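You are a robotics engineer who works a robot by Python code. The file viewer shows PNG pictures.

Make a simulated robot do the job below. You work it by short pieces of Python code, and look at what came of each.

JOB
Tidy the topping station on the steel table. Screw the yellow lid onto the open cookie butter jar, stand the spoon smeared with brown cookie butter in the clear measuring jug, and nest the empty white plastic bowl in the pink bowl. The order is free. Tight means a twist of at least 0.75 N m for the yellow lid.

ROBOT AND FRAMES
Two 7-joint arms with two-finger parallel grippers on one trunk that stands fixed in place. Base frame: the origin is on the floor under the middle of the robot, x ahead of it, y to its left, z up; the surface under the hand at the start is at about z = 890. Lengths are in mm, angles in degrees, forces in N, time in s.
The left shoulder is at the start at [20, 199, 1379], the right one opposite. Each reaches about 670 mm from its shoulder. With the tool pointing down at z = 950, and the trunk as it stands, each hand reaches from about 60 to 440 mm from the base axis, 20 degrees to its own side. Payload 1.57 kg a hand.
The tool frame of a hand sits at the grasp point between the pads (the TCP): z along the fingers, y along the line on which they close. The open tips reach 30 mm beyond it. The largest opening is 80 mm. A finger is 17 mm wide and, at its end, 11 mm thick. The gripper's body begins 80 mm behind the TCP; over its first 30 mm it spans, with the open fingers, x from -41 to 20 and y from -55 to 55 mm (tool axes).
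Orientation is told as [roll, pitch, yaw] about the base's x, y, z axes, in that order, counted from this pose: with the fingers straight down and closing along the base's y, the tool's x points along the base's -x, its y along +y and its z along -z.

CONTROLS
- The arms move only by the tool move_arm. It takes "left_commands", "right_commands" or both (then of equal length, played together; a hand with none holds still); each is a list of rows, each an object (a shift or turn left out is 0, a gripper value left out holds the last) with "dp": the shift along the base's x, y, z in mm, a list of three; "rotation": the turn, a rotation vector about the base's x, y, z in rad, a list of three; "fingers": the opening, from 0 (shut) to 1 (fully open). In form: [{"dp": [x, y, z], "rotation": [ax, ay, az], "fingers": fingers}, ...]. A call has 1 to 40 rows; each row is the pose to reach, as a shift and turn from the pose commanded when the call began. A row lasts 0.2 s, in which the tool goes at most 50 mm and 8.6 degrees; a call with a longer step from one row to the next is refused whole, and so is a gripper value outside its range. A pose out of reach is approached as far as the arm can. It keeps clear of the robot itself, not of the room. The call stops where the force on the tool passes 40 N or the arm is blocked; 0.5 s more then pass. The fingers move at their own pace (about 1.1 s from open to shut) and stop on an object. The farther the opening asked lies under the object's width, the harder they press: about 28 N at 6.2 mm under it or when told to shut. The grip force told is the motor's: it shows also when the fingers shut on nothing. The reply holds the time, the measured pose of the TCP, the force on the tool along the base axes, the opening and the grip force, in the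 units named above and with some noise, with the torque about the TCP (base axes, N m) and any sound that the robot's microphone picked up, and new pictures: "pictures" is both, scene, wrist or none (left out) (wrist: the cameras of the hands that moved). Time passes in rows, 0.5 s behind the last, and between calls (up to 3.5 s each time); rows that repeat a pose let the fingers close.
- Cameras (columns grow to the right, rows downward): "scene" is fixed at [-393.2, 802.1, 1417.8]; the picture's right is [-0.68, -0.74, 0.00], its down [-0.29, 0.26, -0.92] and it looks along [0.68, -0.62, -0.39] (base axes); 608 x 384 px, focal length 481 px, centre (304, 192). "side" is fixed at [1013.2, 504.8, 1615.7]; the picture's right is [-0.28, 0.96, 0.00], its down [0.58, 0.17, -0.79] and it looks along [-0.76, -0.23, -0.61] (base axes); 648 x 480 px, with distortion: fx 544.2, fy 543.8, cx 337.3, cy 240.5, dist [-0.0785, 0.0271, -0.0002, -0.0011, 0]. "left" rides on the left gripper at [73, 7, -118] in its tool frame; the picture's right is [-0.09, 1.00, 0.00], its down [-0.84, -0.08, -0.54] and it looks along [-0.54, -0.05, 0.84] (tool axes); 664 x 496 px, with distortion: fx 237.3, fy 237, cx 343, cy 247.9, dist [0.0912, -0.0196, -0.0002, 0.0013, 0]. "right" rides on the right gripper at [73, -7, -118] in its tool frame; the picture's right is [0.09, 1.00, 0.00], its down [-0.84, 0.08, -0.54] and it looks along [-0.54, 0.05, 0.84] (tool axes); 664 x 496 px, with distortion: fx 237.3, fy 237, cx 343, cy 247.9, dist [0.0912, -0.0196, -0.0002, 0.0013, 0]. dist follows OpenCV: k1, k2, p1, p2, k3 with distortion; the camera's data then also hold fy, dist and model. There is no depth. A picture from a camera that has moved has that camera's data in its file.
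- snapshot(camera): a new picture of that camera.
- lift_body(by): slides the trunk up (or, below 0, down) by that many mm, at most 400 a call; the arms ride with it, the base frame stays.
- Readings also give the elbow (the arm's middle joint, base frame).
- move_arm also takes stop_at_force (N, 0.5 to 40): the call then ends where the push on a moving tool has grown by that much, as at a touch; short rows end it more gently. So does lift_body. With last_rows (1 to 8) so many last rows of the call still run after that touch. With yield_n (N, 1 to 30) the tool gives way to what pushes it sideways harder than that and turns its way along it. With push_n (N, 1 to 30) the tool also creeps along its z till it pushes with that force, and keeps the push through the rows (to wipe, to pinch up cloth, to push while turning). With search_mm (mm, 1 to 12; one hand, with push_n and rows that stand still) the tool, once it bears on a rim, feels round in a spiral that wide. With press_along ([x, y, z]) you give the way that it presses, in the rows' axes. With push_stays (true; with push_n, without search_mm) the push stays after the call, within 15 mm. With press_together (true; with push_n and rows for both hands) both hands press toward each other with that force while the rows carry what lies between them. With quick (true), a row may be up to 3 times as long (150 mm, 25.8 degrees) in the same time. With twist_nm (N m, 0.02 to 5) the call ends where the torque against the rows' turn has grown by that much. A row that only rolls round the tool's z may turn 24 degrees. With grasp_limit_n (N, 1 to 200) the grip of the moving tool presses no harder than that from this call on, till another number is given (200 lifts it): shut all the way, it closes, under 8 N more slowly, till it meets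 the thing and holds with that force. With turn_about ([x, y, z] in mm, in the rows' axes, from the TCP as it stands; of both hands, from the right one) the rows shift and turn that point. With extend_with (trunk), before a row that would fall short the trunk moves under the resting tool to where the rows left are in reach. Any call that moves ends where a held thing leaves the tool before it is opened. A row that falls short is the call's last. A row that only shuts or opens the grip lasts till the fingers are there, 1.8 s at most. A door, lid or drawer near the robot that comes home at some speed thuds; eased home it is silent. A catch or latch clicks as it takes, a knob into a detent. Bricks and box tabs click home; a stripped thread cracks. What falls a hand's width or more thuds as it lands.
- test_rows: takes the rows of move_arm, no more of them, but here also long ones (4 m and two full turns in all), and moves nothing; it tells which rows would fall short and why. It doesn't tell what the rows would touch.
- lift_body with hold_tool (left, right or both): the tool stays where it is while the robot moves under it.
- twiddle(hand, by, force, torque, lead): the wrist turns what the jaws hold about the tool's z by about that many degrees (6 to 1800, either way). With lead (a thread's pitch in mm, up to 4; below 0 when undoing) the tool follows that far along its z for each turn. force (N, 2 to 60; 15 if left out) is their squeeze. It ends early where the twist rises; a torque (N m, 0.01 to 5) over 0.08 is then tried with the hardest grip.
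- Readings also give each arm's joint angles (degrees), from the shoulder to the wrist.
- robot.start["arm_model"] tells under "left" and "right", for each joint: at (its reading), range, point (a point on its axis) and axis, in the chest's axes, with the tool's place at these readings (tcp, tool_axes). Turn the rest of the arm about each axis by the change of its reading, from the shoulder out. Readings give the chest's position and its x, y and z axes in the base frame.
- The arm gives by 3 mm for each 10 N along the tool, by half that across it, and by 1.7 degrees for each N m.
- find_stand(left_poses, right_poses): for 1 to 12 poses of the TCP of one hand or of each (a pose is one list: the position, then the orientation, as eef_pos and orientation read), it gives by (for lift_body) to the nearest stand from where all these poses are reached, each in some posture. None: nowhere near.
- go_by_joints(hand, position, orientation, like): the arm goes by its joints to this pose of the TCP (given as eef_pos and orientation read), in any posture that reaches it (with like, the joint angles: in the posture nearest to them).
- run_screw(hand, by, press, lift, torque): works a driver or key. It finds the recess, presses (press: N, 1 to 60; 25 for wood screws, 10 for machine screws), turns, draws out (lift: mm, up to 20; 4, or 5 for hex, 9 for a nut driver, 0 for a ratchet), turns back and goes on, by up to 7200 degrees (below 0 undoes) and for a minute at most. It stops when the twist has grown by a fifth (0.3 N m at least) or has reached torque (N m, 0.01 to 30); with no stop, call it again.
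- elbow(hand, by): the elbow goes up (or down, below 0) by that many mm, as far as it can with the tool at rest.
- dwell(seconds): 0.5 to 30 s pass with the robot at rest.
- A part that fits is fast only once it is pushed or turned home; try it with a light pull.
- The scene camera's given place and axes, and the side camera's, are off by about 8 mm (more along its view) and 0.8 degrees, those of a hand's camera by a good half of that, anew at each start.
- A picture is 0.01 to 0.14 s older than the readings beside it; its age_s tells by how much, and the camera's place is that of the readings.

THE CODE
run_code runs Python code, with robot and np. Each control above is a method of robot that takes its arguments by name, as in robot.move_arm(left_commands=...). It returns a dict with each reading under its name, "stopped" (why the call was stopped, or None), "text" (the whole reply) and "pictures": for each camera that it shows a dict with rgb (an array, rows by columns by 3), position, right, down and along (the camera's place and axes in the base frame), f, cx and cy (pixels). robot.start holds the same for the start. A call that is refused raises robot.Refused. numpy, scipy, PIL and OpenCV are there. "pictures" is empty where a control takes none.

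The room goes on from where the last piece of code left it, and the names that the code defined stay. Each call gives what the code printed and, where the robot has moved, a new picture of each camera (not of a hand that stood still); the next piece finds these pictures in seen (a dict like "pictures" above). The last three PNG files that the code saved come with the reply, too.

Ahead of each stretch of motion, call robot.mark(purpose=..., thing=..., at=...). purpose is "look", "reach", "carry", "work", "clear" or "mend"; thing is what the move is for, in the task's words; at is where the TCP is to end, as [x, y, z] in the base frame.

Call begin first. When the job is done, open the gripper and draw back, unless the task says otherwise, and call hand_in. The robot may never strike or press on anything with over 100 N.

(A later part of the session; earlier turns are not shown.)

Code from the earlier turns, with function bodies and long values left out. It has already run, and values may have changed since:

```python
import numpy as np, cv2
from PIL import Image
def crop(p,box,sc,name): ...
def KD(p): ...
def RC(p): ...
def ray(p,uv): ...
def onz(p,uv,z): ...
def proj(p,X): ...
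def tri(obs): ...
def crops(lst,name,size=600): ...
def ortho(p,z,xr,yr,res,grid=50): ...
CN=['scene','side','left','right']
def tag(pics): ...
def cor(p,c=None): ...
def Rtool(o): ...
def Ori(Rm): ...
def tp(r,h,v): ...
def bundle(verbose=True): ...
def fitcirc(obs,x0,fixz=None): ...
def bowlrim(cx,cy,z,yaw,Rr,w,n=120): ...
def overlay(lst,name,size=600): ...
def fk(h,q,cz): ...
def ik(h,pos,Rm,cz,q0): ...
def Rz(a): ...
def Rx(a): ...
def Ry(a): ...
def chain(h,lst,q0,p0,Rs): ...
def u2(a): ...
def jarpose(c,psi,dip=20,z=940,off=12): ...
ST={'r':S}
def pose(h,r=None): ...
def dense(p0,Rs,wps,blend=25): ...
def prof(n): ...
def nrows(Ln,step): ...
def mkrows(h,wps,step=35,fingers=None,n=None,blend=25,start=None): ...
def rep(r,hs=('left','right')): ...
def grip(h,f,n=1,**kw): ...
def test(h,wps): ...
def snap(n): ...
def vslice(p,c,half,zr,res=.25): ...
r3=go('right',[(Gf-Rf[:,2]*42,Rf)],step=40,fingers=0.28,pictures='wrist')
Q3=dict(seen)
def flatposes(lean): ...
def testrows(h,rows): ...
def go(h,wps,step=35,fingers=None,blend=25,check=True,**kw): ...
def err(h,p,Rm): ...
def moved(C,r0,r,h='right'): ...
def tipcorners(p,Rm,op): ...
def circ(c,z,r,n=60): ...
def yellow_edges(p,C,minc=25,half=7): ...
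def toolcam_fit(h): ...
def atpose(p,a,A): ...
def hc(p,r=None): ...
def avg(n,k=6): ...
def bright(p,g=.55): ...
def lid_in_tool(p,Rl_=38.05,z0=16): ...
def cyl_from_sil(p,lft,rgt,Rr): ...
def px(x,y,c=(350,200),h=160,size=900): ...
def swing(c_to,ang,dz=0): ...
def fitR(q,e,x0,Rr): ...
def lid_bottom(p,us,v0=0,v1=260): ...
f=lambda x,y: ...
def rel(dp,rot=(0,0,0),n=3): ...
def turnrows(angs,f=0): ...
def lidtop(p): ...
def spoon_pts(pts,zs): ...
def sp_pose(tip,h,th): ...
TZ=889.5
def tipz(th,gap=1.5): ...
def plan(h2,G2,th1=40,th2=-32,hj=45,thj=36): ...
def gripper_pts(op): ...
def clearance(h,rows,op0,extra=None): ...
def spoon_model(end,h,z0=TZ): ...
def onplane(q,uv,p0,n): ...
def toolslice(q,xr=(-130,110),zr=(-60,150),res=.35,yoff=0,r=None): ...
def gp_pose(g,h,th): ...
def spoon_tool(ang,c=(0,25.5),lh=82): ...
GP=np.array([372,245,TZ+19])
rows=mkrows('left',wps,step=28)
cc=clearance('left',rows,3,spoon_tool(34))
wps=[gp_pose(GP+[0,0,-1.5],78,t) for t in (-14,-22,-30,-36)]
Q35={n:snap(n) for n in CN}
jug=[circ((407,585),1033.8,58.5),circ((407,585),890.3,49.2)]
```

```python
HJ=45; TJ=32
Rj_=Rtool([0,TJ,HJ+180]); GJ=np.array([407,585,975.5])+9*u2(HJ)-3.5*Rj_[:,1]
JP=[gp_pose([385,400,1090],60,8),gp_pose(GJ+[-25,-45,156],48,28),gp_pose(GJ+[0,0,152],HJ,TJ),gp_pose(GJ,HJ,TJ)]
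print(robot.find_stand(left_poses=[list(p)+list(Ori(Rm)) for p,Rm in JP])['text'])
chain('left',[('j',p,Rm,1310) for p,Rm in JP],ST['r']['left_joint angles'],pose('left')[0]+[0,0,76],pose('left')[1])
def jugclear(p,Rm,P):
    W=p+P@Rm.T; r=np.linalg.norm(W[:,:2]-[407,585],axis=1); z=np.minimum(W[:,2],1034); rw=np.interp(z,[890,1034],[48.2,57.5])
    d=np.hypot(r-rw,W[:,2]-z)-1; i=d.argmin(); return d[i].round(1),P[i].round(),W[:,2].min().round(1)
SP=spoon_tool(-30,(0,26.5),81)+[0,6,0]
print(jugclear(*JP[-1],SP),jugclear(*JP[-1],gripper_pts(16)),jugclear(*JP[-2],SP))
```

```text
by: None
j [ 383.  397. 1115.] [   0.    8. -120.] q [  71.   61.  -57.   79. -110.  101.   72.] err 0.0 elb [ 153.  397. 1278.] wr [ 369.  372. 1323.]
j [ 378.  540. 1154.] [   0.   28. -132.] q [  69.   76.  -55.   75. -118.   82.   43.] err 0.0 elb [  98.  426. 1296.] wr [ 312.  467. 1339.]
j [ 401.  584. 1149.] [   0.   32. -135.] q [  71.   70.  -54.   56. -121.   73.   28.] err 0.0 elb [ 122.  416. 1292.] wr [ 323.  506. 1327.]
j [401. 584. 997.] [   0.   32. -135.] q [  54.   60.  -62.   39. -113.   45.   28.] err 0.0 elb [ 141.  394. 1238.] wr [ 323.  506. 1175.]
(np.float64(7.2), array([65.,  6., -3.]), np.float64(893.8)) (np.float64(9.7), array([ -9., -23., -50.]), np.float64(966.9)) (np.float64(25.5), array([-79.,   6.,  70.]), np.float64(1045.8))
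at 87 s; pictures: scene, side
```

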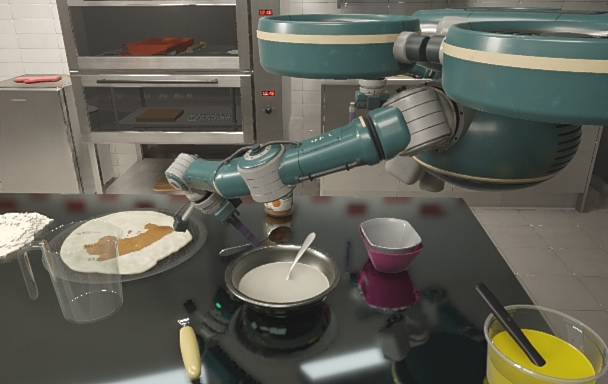

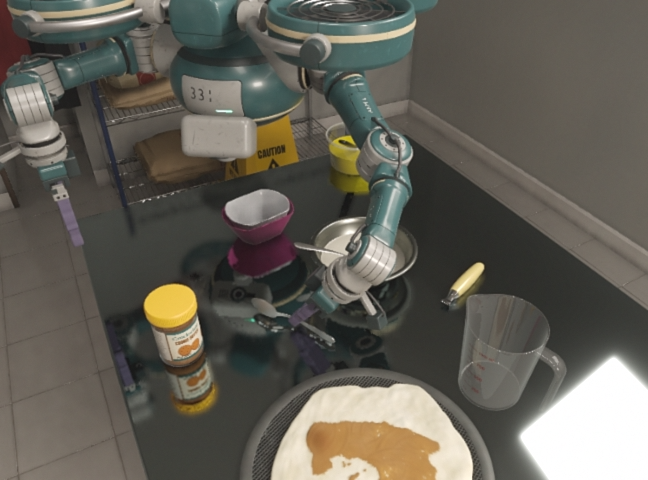

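```python
for p,Rm in JP: print(robot.find_stand(left_poses=[list(p)+list(Ori(Rm))])['text'])
for dz in (50,70,85,100,120):
    print(dz,end=' '); test('left',[(p-[0,0,dz],Rm) for p,Rm in JP])
```

```text
by: 100.0
by: 100.0
by: 100.0
by: 0.0
50 every row is in reach
70 every row is in reach
85 every row is in reach
100 every row is in reach
120 left hand would fall short: row 4 (row 4: the arm is stretched; short by 9.0 mm and 0.0 degrees; the last pose is in reach with the trunk moved by -50.0 mm; with extend_with the robot looks for a place from which the rows are in reach)
at 87 s; pictures: scene, side
```

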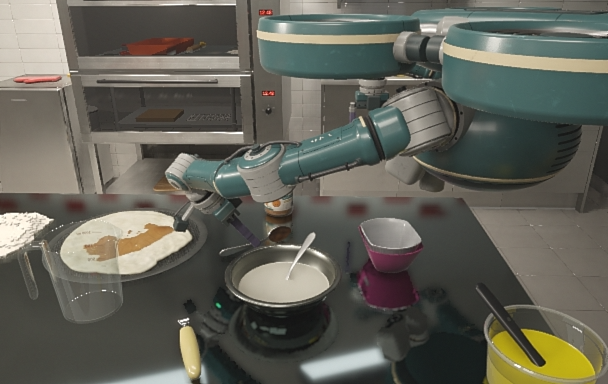

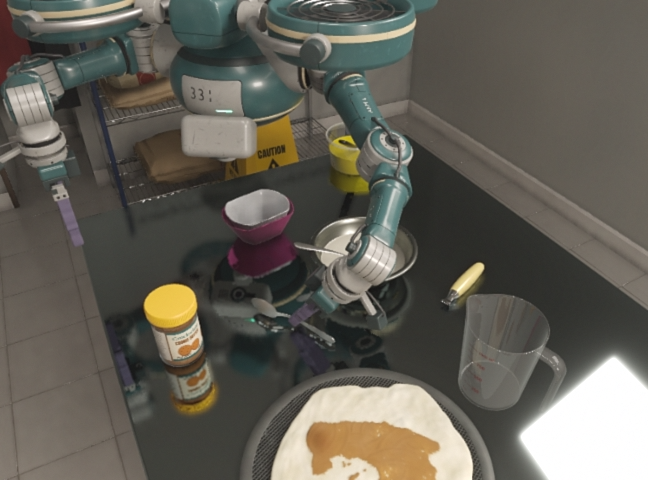

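```python
robot.mark(purpose='carry',thing='spoon smeared with cookie butter',at=JP[-1][0].tolist())
rep(robot.lift_body(by=70),('left',))
rows=mkrows('left',JP[:3],step=34); cc=clearance('left',rows,3,SP); print({k:min(v) for k,v in cc.items()})
assert min(min(v) for v in cc.values())>8 and ST['r']['left_opening']>2
r36=go('left',JP[:3],step=34)
Q36={n:snap(n) for n in CN}
a,A=pose('left')
overlay([(hc(Q36['left']),(350,200),150,jug+[a+SP@A.T]),(cor(Q36['side']),(515,290),100,jug+[a+SP@A.T]),(cor(Q36['scene']),(80,210),80,jug+[a+SP@A.T])],'b.png',620)
```

```text
t 88.3 stopped None chest 1302.0 {}
  left [376.2, 258.8, 996.8] [-0.2, -36.1, -101.9] F [-0.1, -0.3, -0.9] T [-0.01, 0.02, -0.02] open 3.2 grip 8.6 q [59.3, 44.1, -62.3, 45.9, -74.3, 89.1, 72.4] elb [191.5, 348.6, 1217.6]
{'jar': 113, 'steel': 81, 'milkspoon': 103, 'bowls': 161, 'jug': 10, 'pizza': 84, 'table': 76}
t 91.9 stopped None chest 1301.9 {"left joints allow a turn about the tool's z of": [200.0, -140.0]}
  left [400.1, 584.1, 1149.2] [-0.1, 31.7, -134.9] F [-1.0, 0.5, 0.4] T [0.02, -0.02, 0.02] open 3.2 grip 8.8 q [80.1, 70.8, -66.5, 55.2, -116.0, 71.6, 29.1] elb [122.8, 415.3, 1296.7]
at 92 s; pictures: scene, right, left, side, b.png
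```

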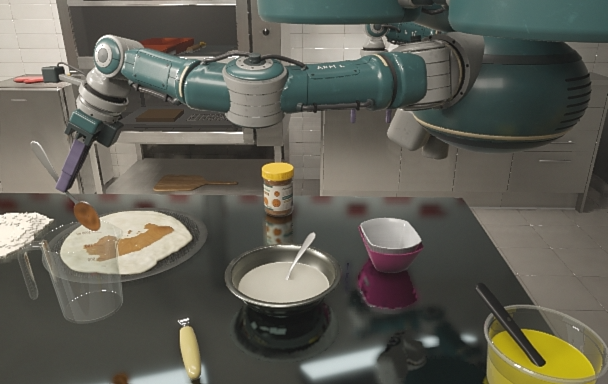

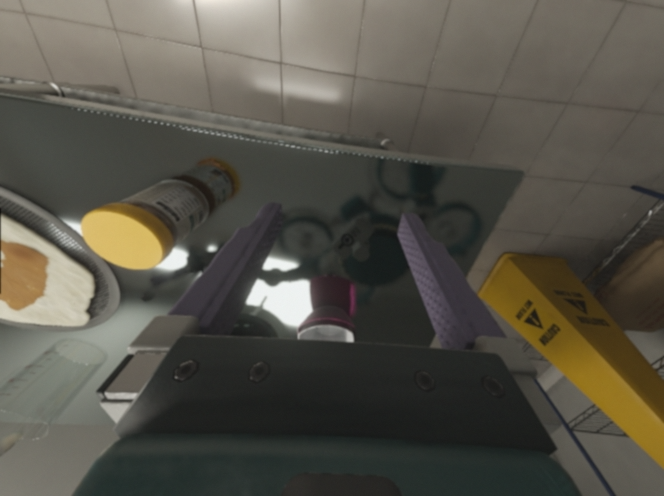

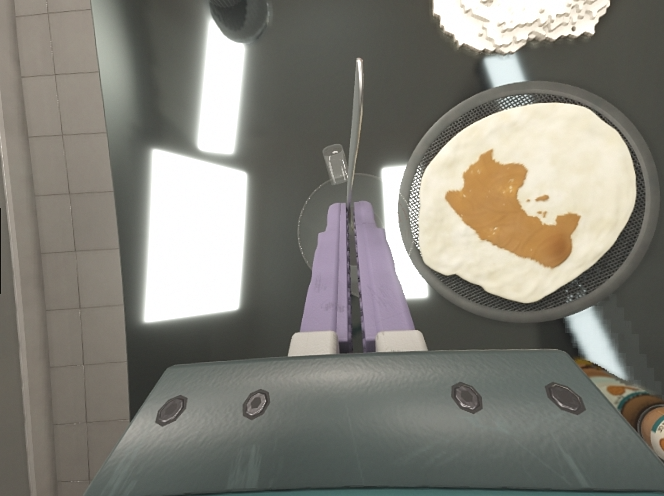

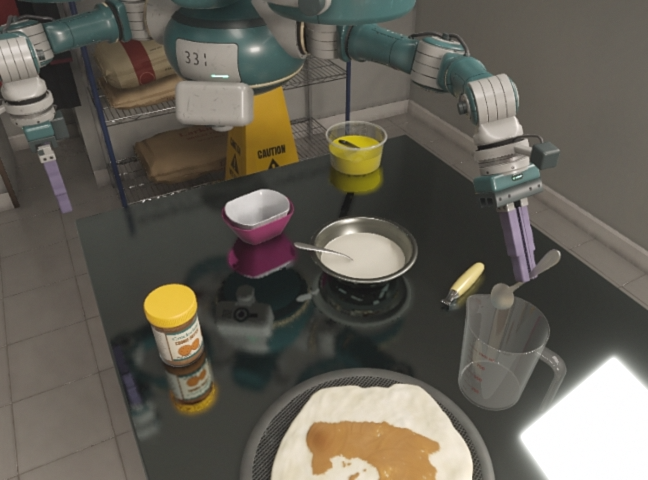

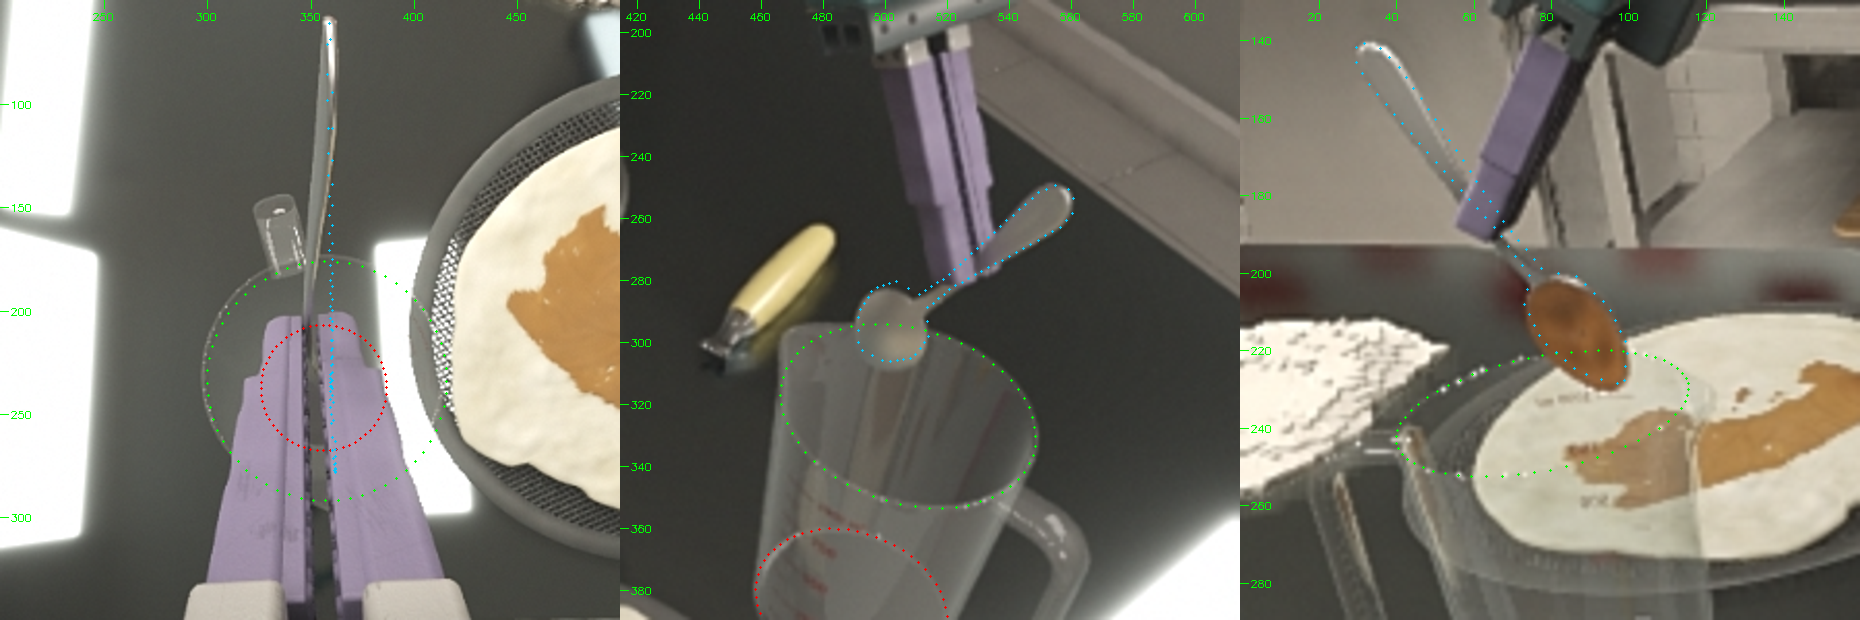

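```python
GJ2=GJ-2*Rj_[:,1]+2*u2(HJ)
r37=go('left',[gp_pose(GJ2+[0,0,10],HJ,TJ)],step=20)
Q37={n:snap(n) for n in CN}
a,A=pose('left'); SP=spoon_tool(-30,(0,26.5),81); SP[:,1]=np.tile(np.interp(np.linspace(0,171.5,36),[0,75,95,120,171.5],[7,-1,1,10,9]),2)
overlay([(hc(Q37['left']),(350,230),200,jug),(cor(Q37['side']),(505,355),65,jug+[a+SP@A.T]),(cor(Q37['scene']),(85,265),65,jug+[a+SP@A.T])],'b.png',620)
print(jugclear(a,A,SP),jugclear(a,A,gripper_pts(16)))
```

```text
t 94.3 stopped None chest 1301.9 {"left joints allow a turn about the tool's z of": [200.0, -140.0]}
  left [401.2, 587.5, 1007.1] [-0.2, 32.2, -135.4] F [-0.7, 0.1, -0.8] T [-0.04, 0.02, 0.02] open 3.2 grip 8.1 q [59.2, 62.6, -69.2, 41.0, -109.5, 45.9, 29.0] elb [136.4, 404.0, 1245.0]
(np.float64(8.6), array([61.,  5.,  0.]), np.float64(903.7)) (np.float64(14.2), array([ -9., -23., -40.]), np.float64(976.9))
at 94 s; pictures: scene, left, side, b.png
```

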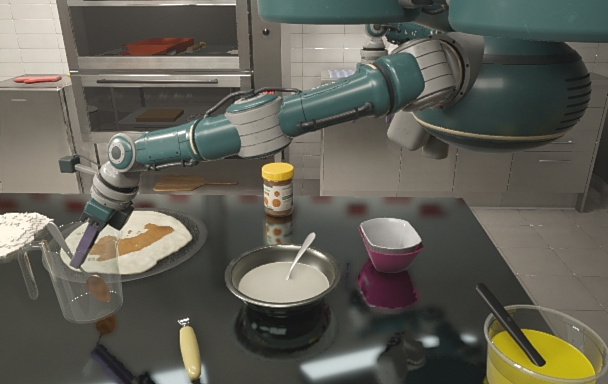

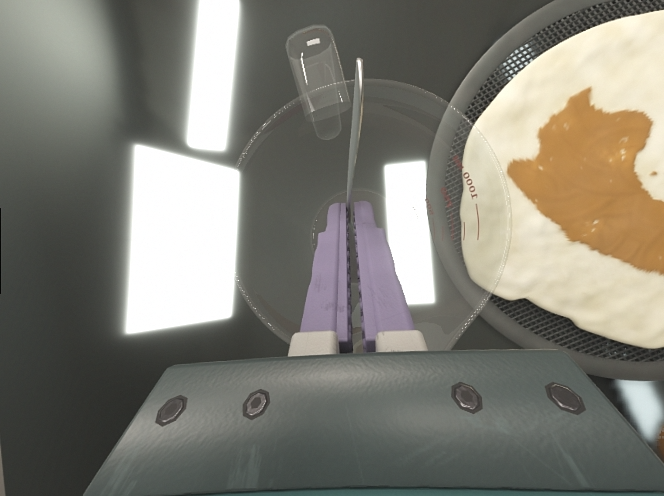

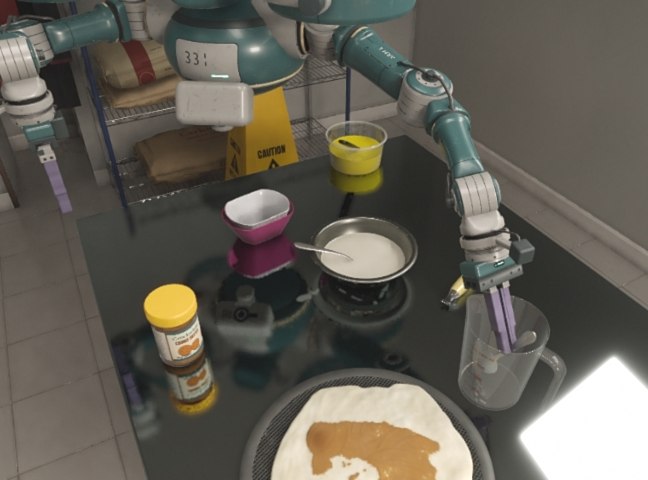

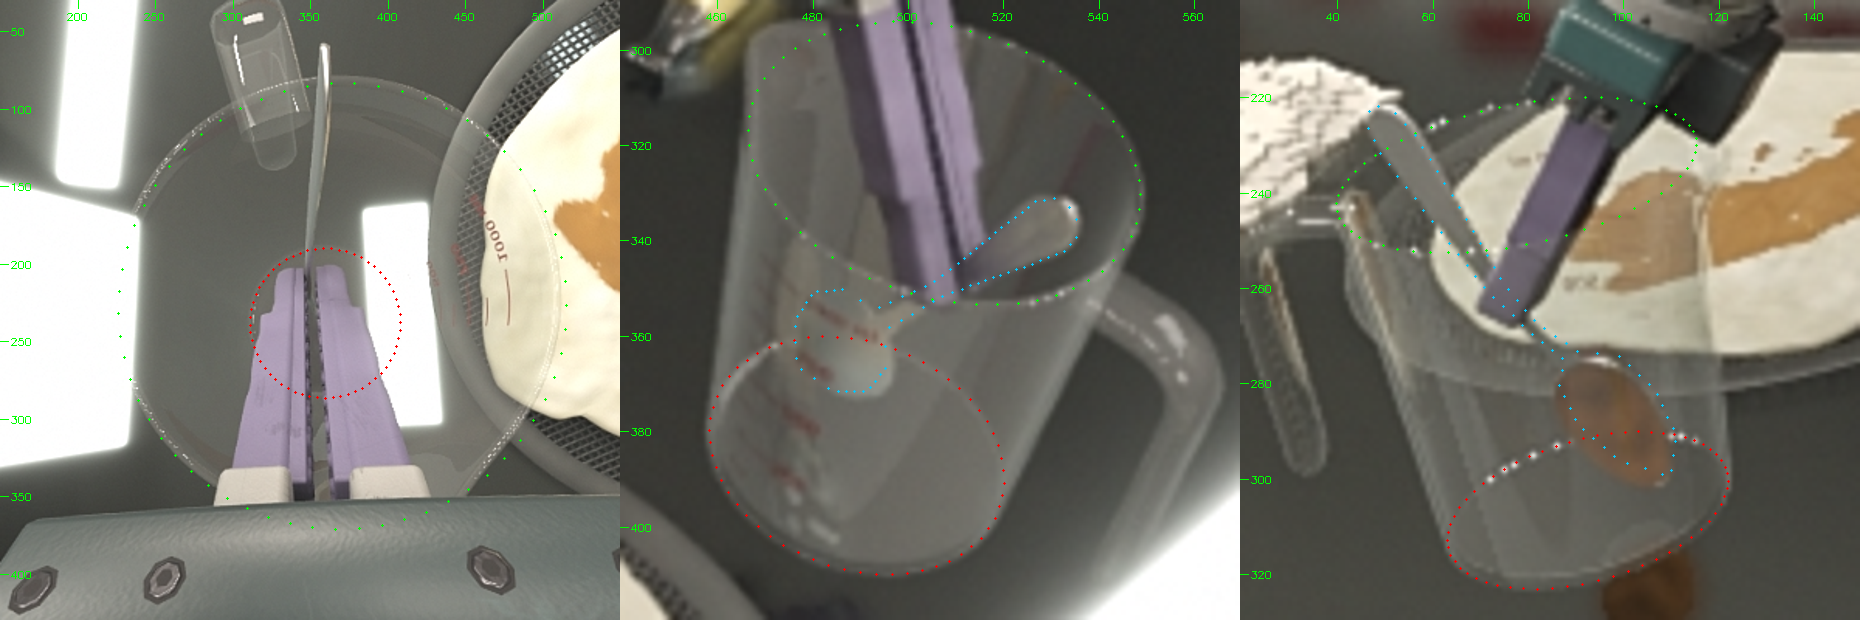

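```python
r38=rep(robot.move_arm(left_commands=rel(6*u2(HJ)+[0,0,-9.5],n=4),stop_at_force=3),('left',))
robot.mark(purpose='clear',thing='spoon smeared with cookie butter',at=[350,470,1130])
r39=grip('left',0.24,1)
Q39={n:snap(n) for n in CN}
a,A=pose('left')
overlay([(hc(Q39['left']),(350,230),200,jug),(cor(Q39['side']),(505,355),65,jug),(cor(Q39['scene']),(85,265),65,jug)],'b.png',620)
```

```text
t 95.8 stopped stopped in row 4 (left hand): the force on the tool changed by as much as was asked; the commanded pose now lies on the row's line, as far along as the tool got chest 1301.9 {"left joints allow a turn about the tool's z of": [200.0, -150.0], 'stopped in row 4 (left hand)': "the force on the tool changed by as much as was asked; the commanded pose now lies on the row's line, as far along as the tool got"}
  left [406.4, 591.8, 999.3] [-0.2, 32.2, -135.4] F [0.2, 0.3, 0.1] T [0.0, -0.01, -0.03] open 3.2 grip 8.7 q [59.9, 58.2, -68.2, 32.5, -107.4, 44.4, 23.2] elb [153.2, 388.5, 1237.7]
t 96.7 stopped None chest 1301.9 {'left_mean force': [0.04, 0.09, 0.0], 'right_mean force': [0.02, 0.06, -0.06], "left joints allow a turn about the tool's z of": [200.0, -150.0]}
  left [406.4, 591.8, 999.3] [-0.2, 32.2, -135.4] F [0.4, 0.0, 0.6] T [0.04, -0.05, 0.01] open 19.1 grip 0.1 q [59.9, 58.2, -68.2, 32.4, -107.4, 44.4, 23.2] elb [153.2, 388.5, 1237.7]
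at 97 s; pictures: scene, left, side, b.png
```

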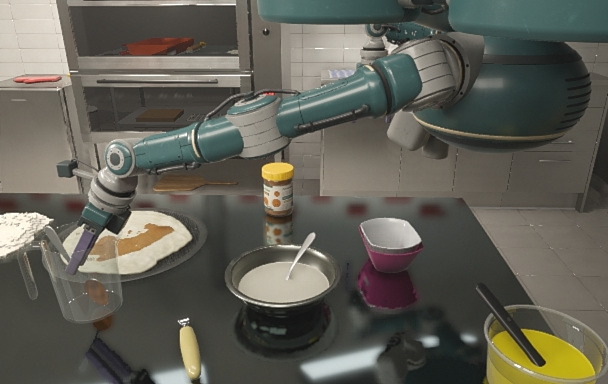

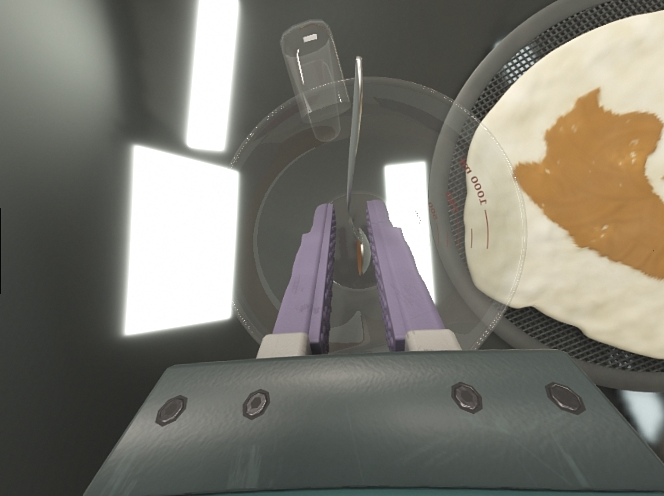

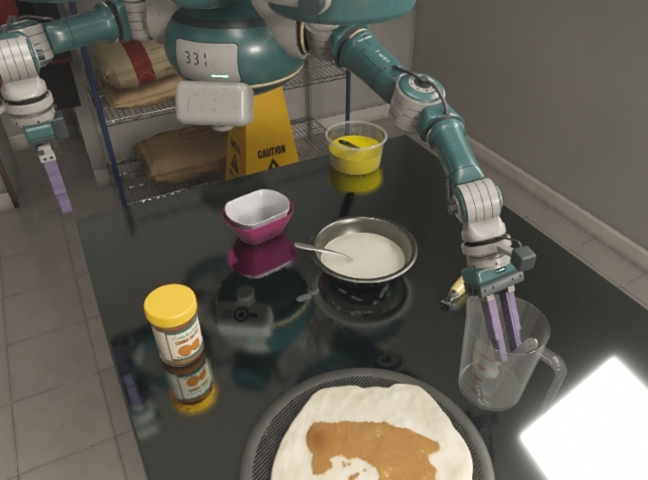

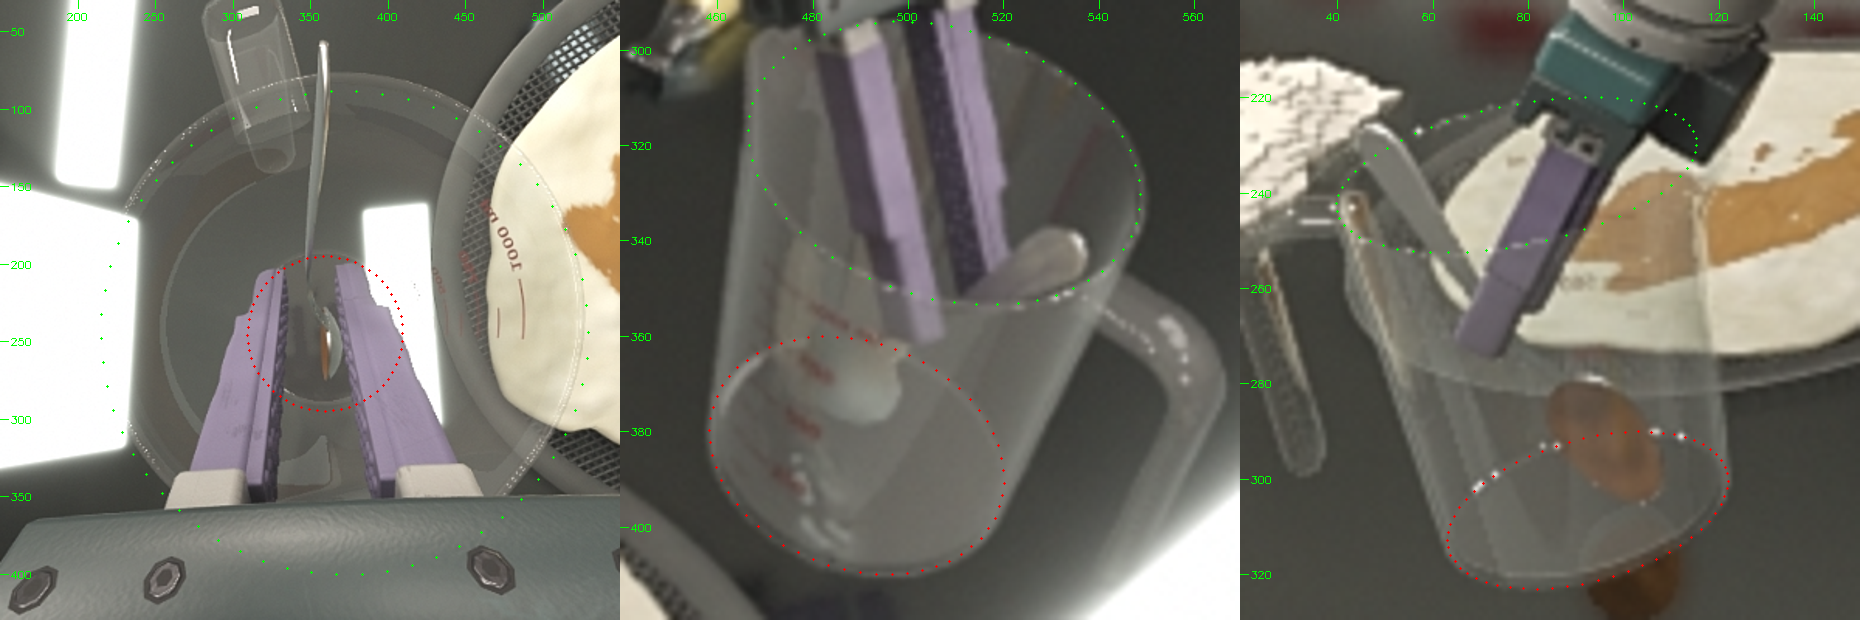

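```python
a,A=pose('left')
rows=mkrows('left',[(a-36*u2(HJ)+[0,0,92],A),([335,480,1130],A)],step=24,blend=12)
for row in rows:
    if row['dp'][2]>100: row['fingers']=1
print([float(jugclear(a+row['dp'],A,gripper_pts(19))[0]) for row in rows]); t=testrows('left',rows); print(t); assert t.startswith('every')
r40=rep(robot.move_arm(left_commands=rows))
Q40={n:snap(n) for n in CN}
overlay([(hc(Q40['left']),(330,140),110,jug),(cor(Q40['side']),(505,355),65,jug),(cor(Q40['scene']),(85,265),65,jug)],'a.png',620)
overlay([(cor(Q40['scene']),(278,190),35,[]),(cor(Q40['side']),(175,325),50,[]),(cor(Q40['scene']),(392,243),42,[])],'b.png',620)
```

```text
[15.1, 17.0, 19.1, 22.5, 27.6, 33.5, 36.1, 44.9, 59.8, 73.2, 82.1, 86.4]
every row is in reach
t 99.5 stopped None chest 1301.9 {"left joints allow a turn about the tool's z of": [230.0, -100.0]}
  left [332.7, 481.0, 1130.1] [0.1, 32.4, -135.1] F [-0.2, 0.3, 0.4] T [0.01, -0.01, 0.05] open 80.0 grip 0.0 q [64.6, 93.0, -64.6, 109.5, -117.8, 74.9, 65.7] elb [34.2, 438.5, 1305.2]
  right [397.7, -163.3, 1130.8] [-0.1, -0.4, 137.7] F [0.4, -0.7, 0.5] T [-0.02, 0.01, 0.02] open 79.7 grip 0.0 q [86.9, 33.1, -76.3, 82.1, -93.9, 101.4, 90.7] elb [232.0, -311.3, 1294.8]
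at 99 s; pictures: scene, left, side, a.png, b.png
```

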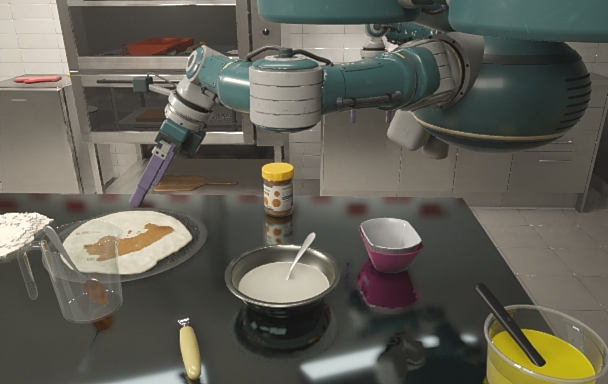

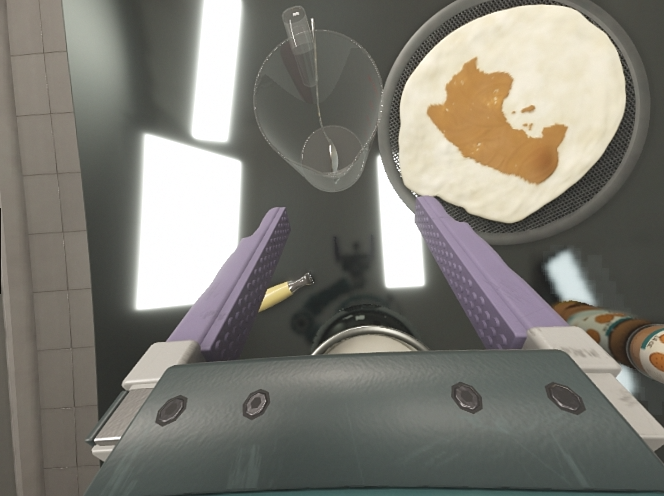

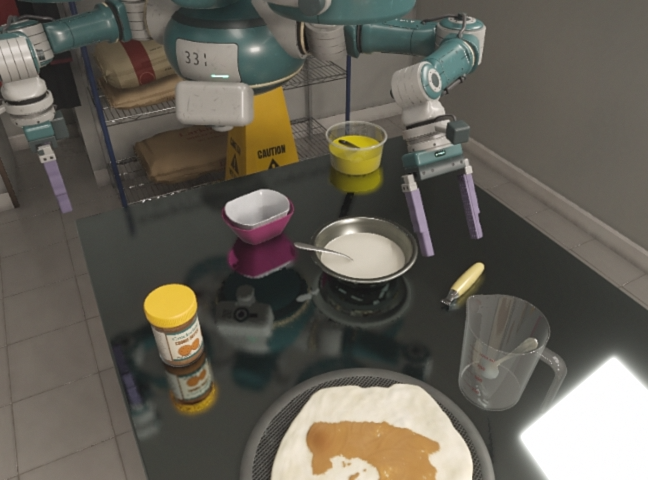

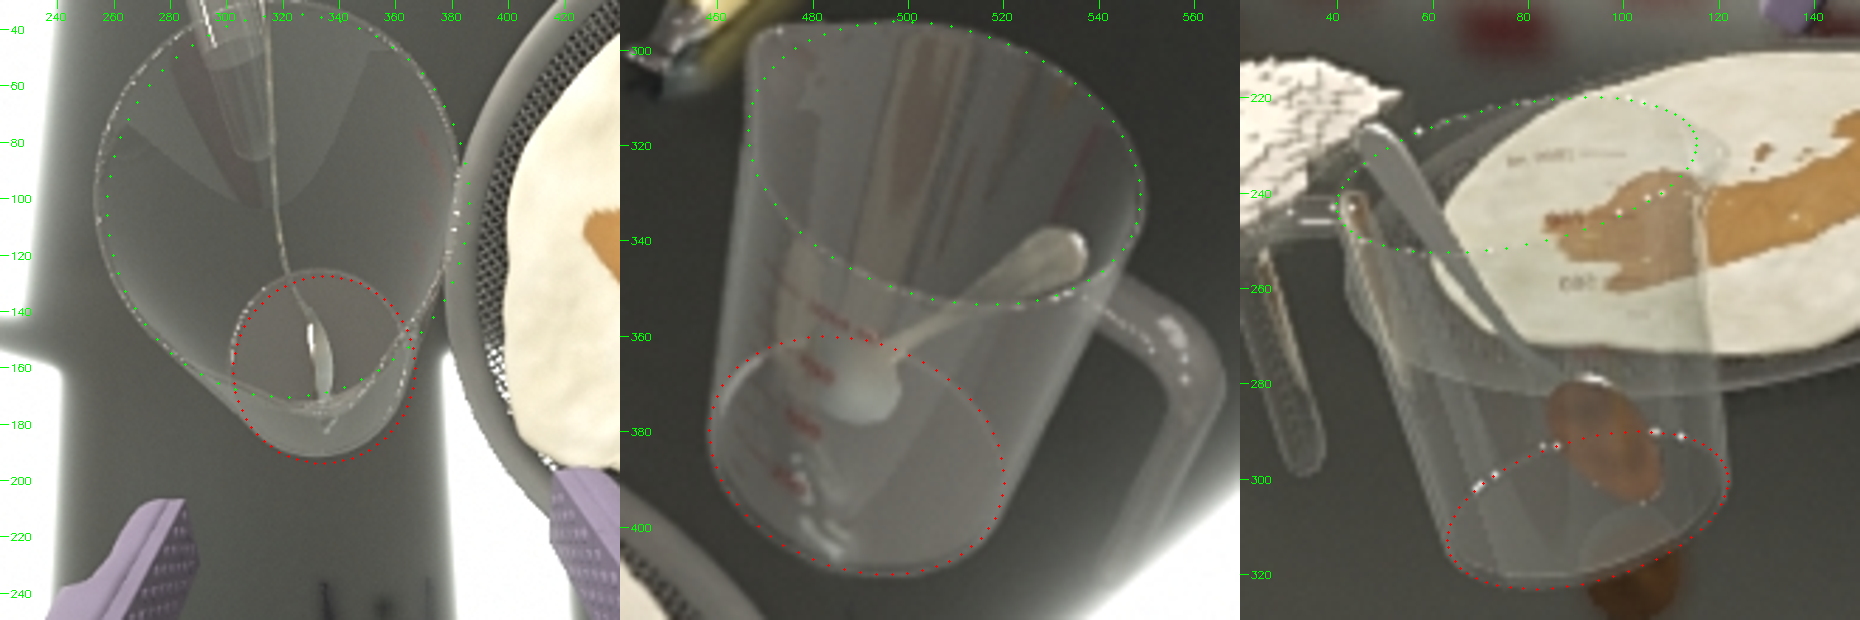

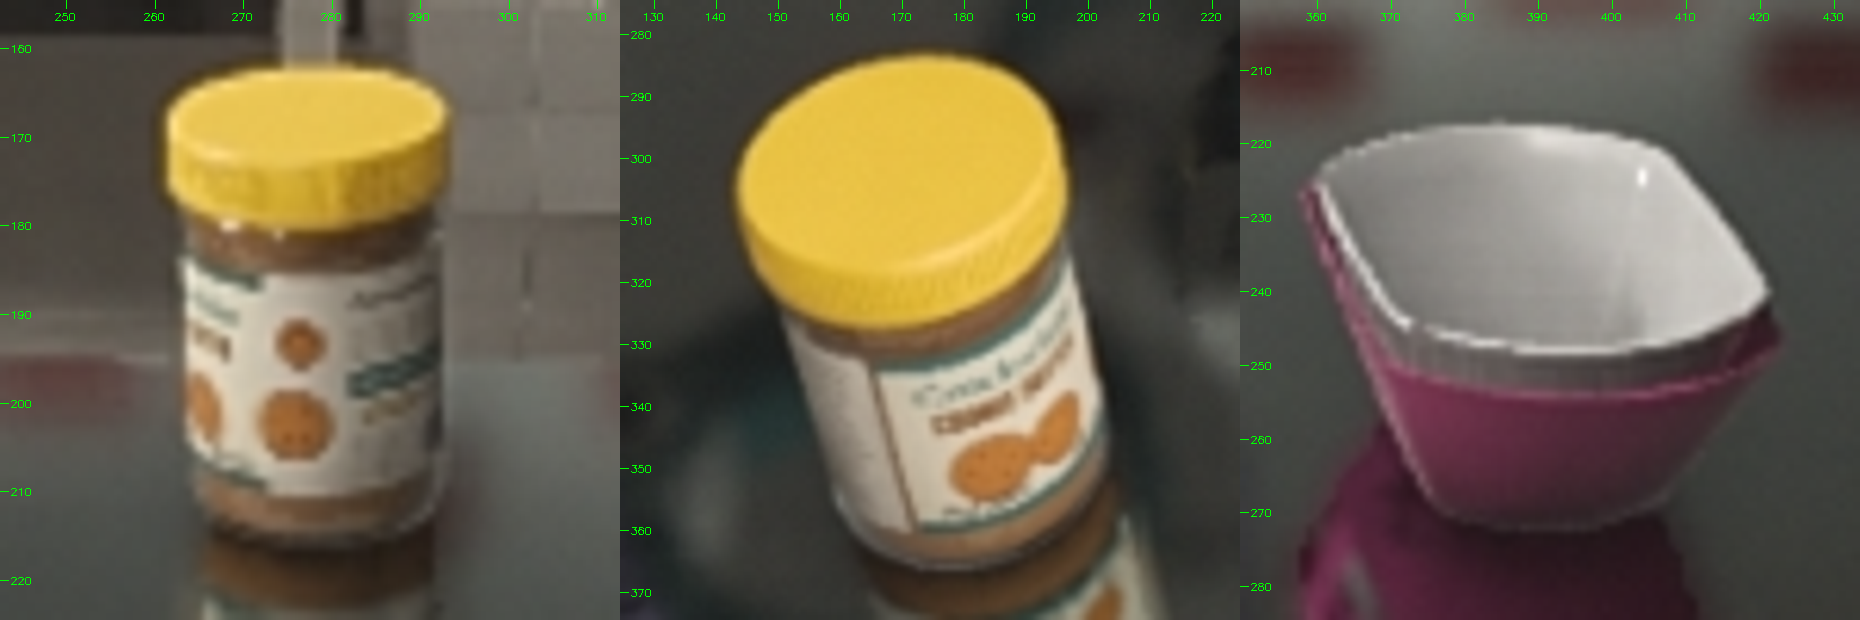

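Request:
hand_in()

```text
Handed in.
```

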